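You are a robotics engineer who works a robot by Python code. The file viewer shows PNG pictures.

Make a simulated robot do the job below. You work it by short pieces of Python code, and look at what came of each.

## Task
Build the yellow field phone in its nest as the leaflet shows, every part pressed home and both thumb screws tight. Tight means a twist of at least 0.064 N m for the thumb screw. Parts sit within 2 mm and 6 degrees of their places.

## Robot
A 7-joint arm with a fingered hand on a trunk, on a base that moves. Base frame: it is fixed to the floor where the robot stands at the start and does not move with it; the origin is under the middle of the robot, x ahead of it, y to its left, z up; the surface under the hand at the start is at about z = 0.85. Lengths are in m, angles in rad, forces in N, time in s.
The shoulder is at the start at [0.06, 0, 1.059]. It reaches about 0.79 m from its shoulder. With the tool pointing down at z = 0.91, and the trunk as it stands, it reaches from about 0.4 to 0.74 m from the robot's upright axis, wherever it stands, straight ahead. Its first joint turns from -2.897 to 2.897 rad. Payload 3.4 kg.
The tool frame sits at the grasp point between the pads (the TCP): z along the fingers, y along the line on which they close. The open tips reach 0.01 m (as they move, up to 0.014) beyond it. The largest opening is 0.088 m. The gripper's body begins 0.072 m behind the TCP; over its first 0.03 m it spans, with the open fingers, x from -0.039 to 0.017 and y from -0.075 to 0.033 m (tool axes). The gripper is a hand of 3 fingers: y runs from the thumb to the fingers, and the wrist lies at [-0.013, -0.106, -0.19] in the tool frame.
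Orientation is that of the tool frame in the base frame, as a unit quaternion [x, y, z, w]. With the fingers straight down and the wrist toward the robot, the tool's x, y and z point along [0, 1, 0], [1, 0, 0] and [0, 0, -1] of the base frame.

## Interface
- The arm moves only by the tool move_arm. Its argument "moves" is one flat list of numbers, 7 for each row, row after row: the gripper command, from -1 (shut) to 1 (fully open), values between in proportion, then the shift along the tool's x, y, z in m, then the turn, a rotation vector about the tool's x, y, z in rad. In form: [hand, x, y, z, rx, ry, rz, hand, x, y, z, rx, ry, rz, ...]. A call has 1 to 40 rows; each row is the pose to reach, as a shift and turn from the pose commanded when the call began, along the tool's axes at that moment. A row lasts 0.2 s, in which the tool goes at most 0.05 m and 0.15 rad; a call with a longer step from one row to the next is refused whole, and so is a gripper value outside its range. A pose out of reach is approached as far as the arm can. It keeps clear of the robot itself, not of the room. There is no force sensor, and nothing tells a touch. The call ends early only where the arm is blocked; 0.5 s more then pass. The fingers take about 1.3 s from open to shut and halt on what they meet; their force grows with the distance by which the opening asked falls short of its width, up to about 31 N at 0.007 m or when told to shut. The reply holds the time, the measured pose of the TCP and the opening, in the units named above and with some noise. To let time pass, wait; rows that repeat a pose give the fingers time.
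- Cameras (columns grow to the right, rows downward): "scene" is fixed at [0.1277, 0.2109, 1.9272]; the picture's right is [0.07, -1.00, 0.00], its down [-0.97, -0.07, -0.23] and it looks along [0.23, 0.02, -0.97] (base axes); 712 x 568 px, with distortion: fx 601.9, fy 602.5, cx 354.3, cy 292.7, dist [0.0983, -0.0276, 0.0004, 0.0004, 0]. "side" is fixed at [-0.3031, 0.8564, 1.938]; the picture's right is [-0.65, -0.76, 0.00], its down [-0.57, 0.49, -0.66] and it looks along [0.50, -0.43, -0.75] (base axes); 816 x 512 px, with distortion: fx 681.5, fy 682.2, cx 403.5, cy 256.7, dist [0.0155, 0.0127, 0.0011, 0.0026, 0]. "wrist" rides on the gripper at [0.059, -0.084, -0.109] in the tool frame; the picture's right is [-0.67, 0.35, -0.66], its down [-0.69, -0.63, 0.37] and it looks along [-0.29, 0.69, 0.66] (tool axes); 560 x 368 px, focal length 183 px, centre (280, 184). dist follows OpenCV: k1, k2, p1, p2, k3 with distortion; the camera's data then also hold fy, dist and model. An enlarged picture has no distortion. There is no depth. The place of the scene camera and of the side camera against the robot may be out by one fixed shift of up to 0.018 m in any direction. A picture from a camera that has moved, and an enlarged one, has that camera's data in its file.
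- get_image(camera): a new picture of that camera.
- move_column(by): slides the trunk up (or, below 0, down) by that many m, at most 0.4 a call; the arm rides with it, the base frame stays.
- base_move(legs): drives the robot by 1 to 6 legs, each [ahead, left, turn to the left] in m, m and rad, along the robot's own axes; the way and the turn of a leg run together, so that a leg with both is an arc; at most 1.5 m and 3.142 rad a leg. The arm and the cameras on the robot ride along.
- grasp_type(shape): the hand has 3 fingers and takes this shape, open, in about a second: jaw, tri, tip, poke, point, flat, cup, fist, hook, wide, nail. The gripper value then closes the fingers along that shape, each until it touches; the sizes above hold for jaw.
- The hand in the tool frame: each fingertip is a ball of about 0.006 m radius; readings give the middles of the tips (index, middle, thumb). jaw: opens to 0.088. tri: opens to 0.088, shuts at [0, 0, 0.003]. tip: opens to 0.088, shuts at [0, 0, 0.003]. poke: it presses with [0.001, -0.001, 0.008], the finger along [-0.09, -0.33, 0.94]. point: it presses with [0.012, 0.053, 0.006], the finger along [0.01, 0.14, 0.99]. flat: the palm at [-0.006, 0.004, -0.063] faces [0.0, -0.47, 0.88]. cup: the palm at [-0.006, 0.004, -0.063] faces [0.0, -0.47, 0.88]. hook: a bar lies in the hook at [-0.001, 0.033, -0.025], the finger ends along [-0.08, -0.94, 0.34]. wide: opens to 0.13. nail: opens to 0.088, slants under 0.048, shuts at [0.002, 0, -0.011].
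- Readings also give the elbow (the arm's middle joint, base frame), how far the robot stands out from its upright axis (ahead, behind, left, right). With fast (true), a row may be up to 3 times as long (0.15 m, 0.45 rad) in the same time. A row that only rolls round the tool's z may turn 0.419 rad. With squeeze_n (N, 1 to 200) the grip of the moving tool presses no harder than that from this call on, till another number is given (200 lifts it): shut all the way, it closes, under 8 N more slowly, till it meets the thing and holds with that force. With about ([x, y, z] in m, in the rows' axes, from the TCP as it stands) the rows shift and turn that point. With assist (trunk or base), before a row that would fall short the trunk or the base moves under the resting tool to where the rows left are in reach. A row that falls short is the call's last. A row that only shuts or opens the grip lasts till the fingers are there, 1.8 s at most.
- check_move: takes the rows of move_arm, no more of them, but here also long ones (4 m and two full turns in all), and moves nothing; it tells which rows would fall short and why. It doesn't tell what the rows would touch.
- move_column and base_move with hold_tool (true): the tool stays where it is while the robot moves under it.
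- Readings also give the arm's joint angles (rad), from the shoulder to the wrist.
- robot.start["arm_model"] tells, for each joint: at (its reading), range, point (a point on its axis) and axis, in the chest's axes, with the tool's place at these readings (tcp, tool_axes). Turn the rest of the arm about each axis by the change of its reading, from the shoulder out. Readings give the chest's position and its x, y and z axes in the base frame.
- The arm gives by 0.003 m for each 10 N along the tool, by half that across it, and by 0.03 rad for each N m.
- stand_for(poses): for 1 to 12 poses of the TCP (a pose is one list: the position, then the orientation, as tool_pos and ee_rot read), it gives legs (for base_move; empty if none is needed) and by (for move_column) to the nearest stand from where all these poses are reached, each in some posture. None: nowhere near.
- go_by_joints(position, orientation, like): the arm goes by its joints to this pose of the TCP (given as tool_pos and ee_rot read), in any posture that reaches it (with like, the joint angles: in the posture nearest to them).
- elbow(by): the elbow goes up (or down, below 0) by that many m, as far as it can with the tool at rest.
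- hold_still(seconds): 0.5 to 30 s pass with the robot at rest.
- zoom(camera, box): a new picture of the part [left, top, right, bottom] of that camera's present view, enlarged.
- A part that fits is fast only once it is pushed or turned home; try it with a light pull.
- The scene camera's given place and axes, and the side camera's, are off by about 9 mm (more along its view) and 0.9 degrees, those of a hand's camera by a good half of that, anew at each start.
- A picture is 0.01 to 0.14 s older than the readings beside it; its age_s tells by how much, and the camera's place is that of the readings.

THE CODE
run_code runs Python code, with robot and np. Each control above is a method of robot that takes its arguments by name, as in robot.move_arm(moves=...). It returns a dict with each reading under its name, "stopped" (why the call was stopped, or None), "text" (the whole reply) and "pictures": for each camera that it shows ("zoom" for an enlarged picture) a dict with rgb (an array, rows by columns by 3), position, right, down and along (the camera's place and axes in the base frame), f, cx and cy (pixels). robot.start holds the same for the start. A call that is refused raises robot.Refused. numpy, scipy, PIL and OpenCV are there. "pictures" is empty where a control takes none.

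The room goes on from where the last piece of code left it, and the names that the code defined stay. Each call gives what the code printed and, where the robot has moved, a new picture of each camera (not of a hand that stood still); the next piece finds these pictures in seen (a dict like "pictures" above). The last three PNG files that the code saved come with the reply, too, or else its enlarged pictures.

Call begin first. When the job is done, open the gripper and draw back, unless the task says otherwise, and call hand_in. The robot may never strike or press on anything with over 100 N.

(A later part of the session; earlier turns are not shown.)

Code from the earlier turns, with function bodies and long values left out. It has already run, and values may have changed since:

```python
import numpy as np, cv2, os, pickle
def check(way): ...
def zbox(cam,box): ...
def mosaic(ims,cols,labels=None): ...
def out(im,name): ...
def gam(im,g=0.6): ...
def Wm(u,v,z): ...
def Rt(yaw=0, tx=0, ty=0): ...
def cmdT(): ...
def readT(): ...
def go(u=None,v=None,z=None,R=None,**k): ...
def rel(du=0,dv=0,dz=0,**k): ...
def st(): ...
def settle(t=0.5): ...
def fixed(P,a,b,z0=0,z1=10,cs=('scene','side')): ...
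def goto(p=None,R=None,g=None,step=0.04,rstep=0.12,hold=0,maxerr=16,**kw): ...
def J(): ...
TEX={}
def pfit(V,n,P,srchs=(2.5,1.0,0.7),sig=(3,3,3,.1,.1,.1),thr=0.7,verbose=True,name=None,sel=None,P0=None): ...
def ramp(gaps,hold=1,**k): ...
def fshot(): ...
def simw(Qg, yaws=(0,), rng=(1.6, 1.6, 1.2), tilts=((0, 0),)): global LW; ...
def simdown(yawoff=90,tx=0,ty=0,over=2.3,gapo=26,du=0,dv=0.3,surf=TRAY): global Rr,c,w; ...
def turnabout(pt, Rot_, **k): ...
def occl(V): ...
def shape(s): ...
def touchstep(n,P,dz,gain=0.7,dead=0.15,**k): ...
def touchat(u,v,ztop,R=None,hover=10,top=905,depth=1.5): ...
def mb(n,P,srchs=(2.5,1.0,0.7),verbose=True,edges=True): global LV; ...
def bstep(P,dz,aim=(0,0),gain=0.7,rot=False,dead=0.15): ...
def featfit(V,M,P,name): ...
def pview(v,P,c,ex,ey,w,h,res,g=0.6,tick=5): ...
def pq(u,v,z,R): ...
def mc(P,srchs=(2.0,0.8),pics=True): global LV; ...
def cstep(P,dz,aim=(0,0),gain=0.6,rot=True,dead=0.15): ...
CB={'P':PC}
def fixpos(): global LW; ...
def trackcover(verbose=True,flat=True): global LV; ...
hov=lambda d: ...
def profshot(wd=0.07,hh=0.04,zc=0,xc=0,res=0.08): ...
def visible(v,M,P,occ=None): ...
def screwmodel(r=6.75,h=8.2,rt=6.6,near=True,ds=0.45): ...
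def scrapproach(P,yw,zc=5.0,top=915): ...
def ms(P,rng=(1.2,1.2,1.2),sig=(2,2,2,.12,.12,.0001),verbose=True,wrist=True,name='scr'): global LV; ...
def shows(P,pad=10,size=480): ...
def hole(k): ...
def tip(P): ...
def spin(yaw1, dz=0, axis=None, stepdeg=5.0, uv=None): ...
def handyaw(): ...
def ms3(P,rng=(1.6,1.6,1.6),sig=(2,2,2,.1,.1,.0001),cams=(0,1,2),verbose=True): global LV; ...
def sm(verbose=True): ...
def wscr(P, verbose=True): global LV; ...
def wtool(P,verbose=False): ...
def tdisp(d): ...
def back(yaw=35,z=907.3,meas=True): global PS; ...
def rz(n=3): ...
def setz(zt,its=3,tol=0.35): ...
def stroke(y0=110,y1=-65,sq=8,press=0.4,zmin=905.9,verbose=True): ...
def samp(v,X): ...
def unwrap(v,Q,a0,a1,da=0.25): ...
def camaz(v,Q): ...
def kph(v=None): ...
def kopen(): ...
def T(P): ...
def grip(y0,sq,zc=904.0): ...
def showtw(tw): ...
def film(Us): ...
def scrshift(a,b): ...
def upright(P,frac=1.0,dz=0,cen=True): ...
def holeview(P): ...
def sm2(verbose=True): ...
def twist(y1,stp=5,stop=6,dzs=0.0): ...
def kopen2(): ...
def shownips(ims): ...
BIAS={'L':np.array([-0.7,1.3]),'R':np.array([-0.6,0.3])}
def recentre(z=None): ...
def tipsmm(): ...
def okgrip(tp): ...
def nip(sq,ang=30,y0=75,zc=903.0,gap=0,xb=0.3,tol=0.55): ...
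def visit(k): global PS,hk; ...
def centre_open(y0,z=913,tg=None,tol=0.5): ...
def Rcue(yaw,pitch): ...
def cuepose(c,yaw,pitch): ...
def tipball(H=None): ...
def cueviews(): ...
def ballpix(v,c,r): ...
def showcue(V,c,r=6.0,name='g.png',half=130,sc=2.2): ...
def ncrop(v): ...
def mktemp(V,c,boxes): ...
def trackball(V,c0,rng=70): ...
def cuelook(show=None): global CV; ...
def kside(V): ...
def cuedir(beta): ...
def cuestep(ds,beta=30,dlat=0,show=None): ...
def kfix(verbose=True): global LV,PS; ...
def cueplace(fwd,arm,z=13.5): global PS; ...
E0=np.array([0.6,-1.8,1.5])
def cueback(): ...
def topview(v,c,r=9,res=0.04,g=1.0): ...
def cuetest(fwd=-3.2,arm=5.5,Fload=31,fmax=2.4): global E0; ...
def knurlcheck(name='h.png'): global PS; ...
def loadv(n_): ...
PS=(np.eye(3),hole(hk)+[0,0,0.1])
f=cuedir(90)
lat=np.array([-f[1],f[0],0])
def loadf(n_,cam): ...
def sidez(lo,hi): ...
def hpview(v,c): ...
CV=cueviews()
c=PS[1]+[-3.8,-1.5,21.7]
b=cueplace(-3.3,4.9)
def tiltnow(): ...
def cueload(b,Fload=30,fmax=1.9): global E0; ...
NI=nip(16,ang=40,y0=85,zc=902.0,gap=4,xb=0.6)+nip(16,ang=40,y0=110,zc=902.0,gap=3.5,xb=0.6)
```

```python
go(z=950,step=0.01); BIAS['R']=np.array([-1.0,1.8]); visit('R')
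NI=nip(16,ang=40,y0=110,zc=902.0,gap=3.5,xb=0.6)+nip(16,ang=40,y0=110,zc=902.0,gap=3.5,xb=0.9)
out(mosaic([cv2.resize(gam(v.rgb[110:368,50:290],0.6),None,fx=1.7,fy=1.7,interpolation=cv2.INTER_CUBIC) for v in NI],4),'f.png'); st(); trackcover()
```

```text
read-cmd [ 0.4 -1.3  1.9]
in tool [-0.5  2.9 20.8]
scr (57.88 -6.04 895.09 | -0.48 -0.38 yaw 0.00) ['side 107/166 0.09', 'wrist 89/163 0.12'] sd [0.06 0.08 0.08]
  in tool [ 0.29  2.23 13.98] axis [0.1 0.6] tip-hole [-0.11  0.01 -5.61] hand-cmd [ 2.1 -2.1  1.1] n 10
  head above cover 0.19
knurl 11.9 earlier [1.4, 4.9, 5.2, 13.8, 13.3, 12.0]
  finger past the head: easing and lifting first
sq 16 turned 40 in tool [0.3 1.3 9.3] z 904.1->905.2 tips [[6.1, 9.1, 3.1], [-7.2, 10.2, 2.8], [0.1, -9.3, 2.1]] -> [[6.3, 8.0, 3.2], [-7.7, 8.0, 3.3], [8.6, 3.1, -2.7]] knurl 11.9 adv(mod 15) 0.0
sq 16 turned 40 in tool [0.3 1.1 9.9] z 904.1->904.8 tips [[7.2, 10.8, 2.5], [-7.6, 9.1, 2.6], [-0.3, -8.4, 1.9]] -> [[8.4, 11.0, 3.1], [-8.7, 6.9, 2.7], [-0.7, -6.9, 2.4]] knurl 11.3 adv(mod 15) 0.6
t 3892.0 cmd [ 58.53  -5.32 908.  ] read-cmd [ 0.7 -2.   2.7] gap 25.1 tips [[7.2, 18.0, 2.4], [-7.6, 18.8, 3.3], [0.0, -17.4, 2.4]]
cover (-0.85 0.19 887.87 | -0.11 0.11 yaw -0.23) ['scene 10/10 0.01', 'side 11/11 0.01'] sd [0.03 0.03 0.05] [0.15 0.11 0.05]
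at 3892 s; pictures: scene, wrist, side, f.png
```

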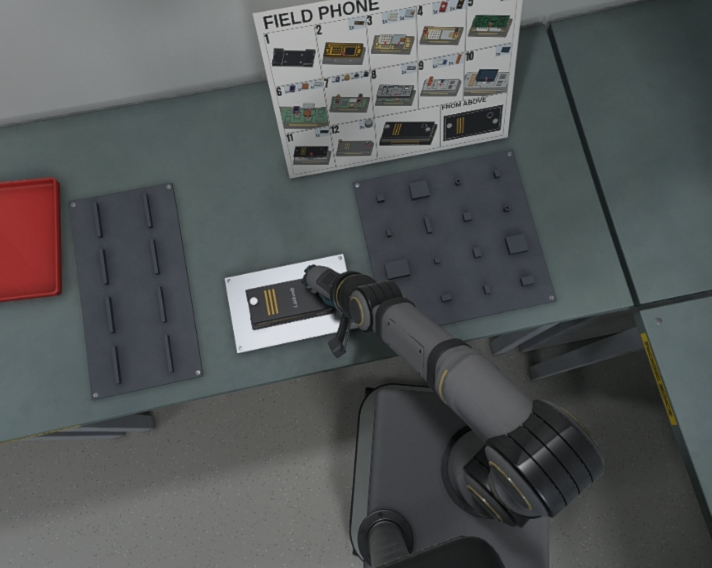

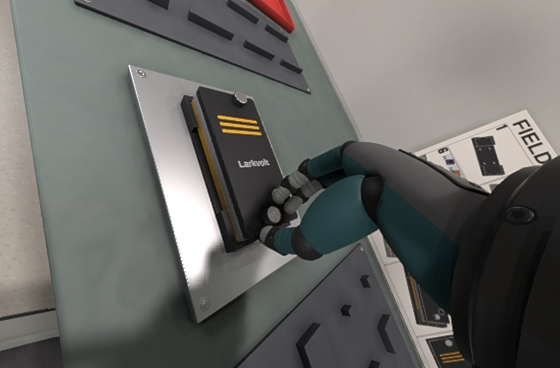

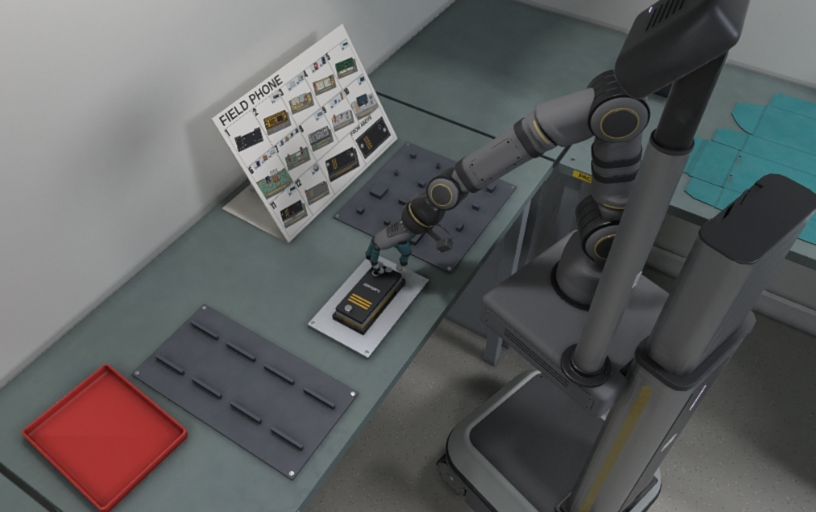

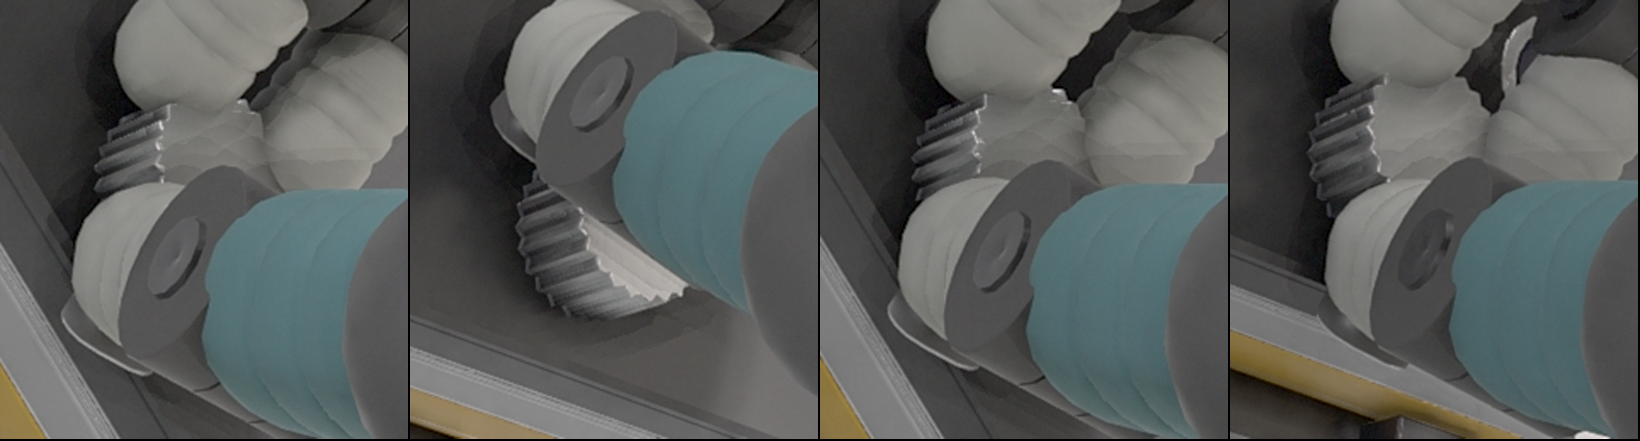

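```python
go(z=935,step=0.005); go(z=990,step=0.015); goto(g=1,hold=3,squeeze_n=200)
R_=Rt(0); print(check([(Wm(-20,-110,1040),Rt(10)),(Wm(-170,-130,1080),Rt(-10))]))
go(-20,-110,1040,Rt(10),step=0.02,rstep=0.06); go(-170,-130,1080,Rt(-10),step=0.02,rstep=0.06); robot.hold_still(seconds=3); settle(); st(); J()
Pq=trackcover()
for k in 'RL':
    hk=k; PS=(np.eye(3),hole(k)); print(k,kfix(),'head-hole',(PS[1]-hole(k)).round(2))
vs_=fixed(CB['P'],190,110,-35,15)
out(mosaic([gam(v.rgb,0.7) for v in vs_],2),'d.png')
z1=zbox('scene',[370,85,520,175]); z2=zbox('scene',[345,140,565,340]); out(mosaic([z1.rgb,gam(z2.rgb,0.7)],2),'e.png')
```

```text
every row is in reach
fingertips at the last pose, as now bent (base frame): [[0.234, 0.486, 1.079], [0.236, 0.471, 1.078], [0.137, 0.467, 1.08]]
t 3905.0 cmd [-170. -130. 1080.] read-cmd [ 0.9 -0.3  2. ] gap 86.6 tips [[8.4, 49.0, 1.5], [-6.6, 50.3, 2.4], [-0.8, -49.1, 0.6]]
joints [-1.107, 0.518, 0.784, 1.22, -0.998, 1.63, 1.702]
cover (-0.83 0.15 887.91 | -0.27 -0.09 yaw -0.26) ['scene 11/11 0.01', 'side 3/3 0.01'] sd [0.03 0.04 0.09] [0.3  0.16 0.04]
scr (58.46 -5.68 894.29 | -0.17 0.11 yaw -0.00) ['scene 46/164 0.21', 'side 59/164 0.11'] sd [0.07 0.07 0.11]
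R [(12.6, 1.8), (13.6, 5.0)] head-hole [ 0.36  0.38 -0.61]
scr (-61.13 6.73 894.69 | -0.21 -0.11 yaw 0.00) ['scene 69/168 0.13', 'side 15/45 0.16'] sd [0.07 0.08 0.16]
L [(9.5, 7.9), (10.4, 0.4)] head-hole [-0.28  0.26 -0.22]
at 3905 s; pictures: scene, wrist, side, d.png, e.png
```

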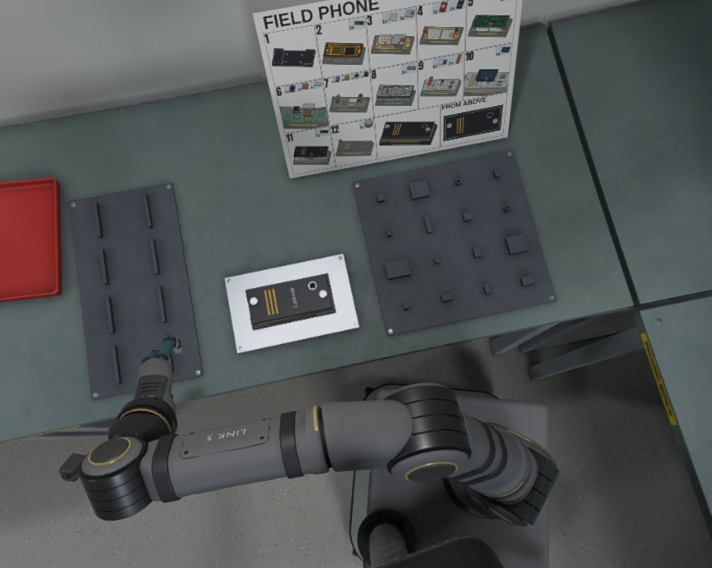

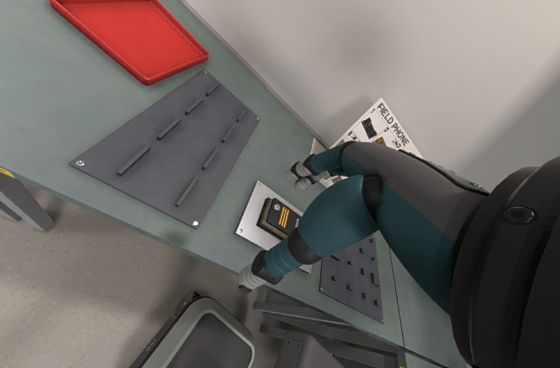

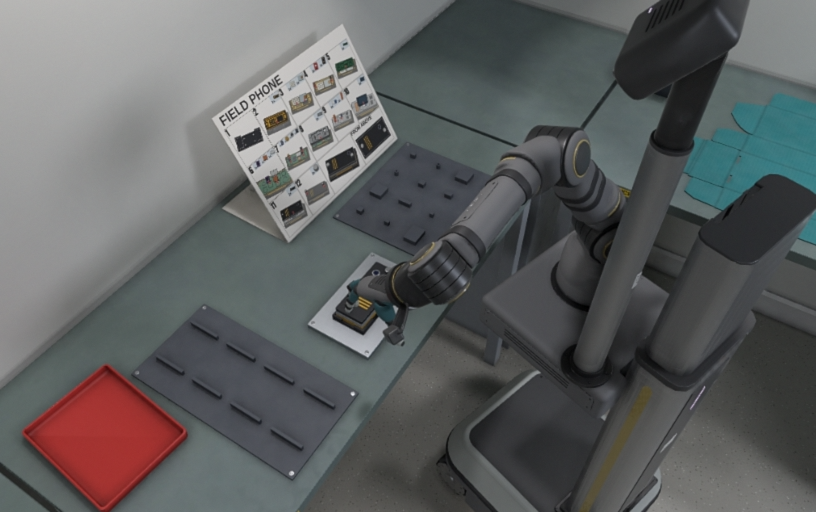

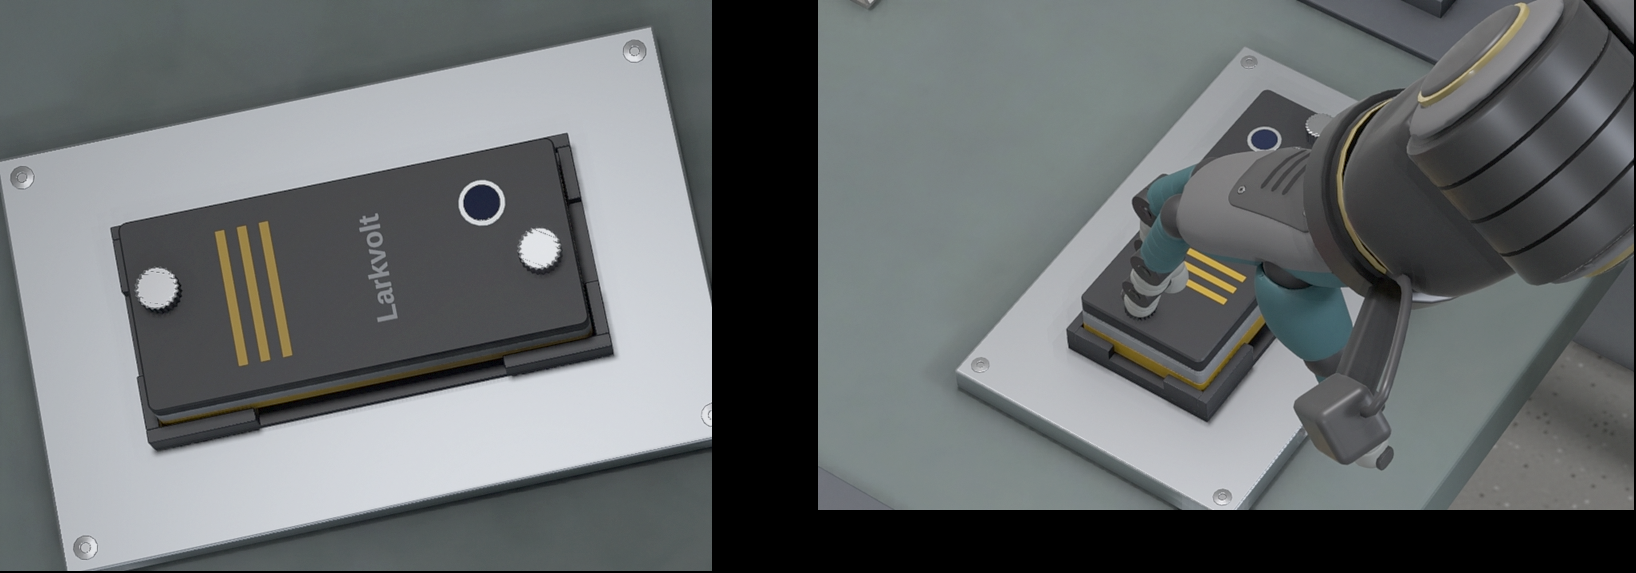

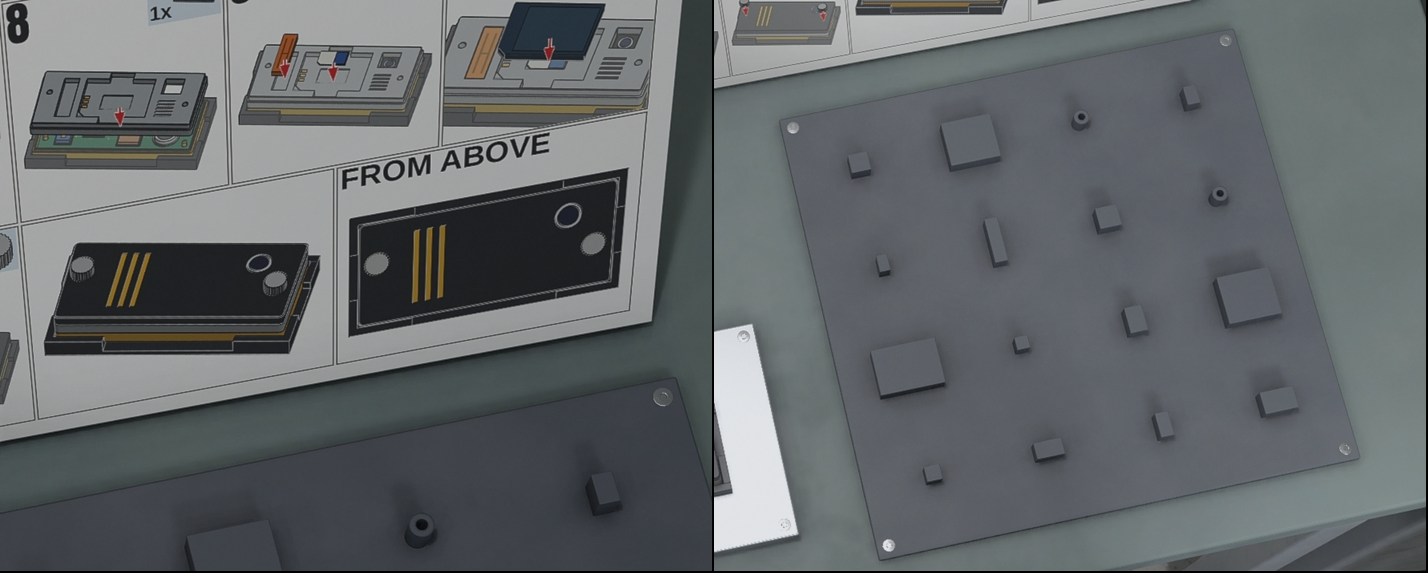

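Request:
hand_in()

```text
Handed in.
```

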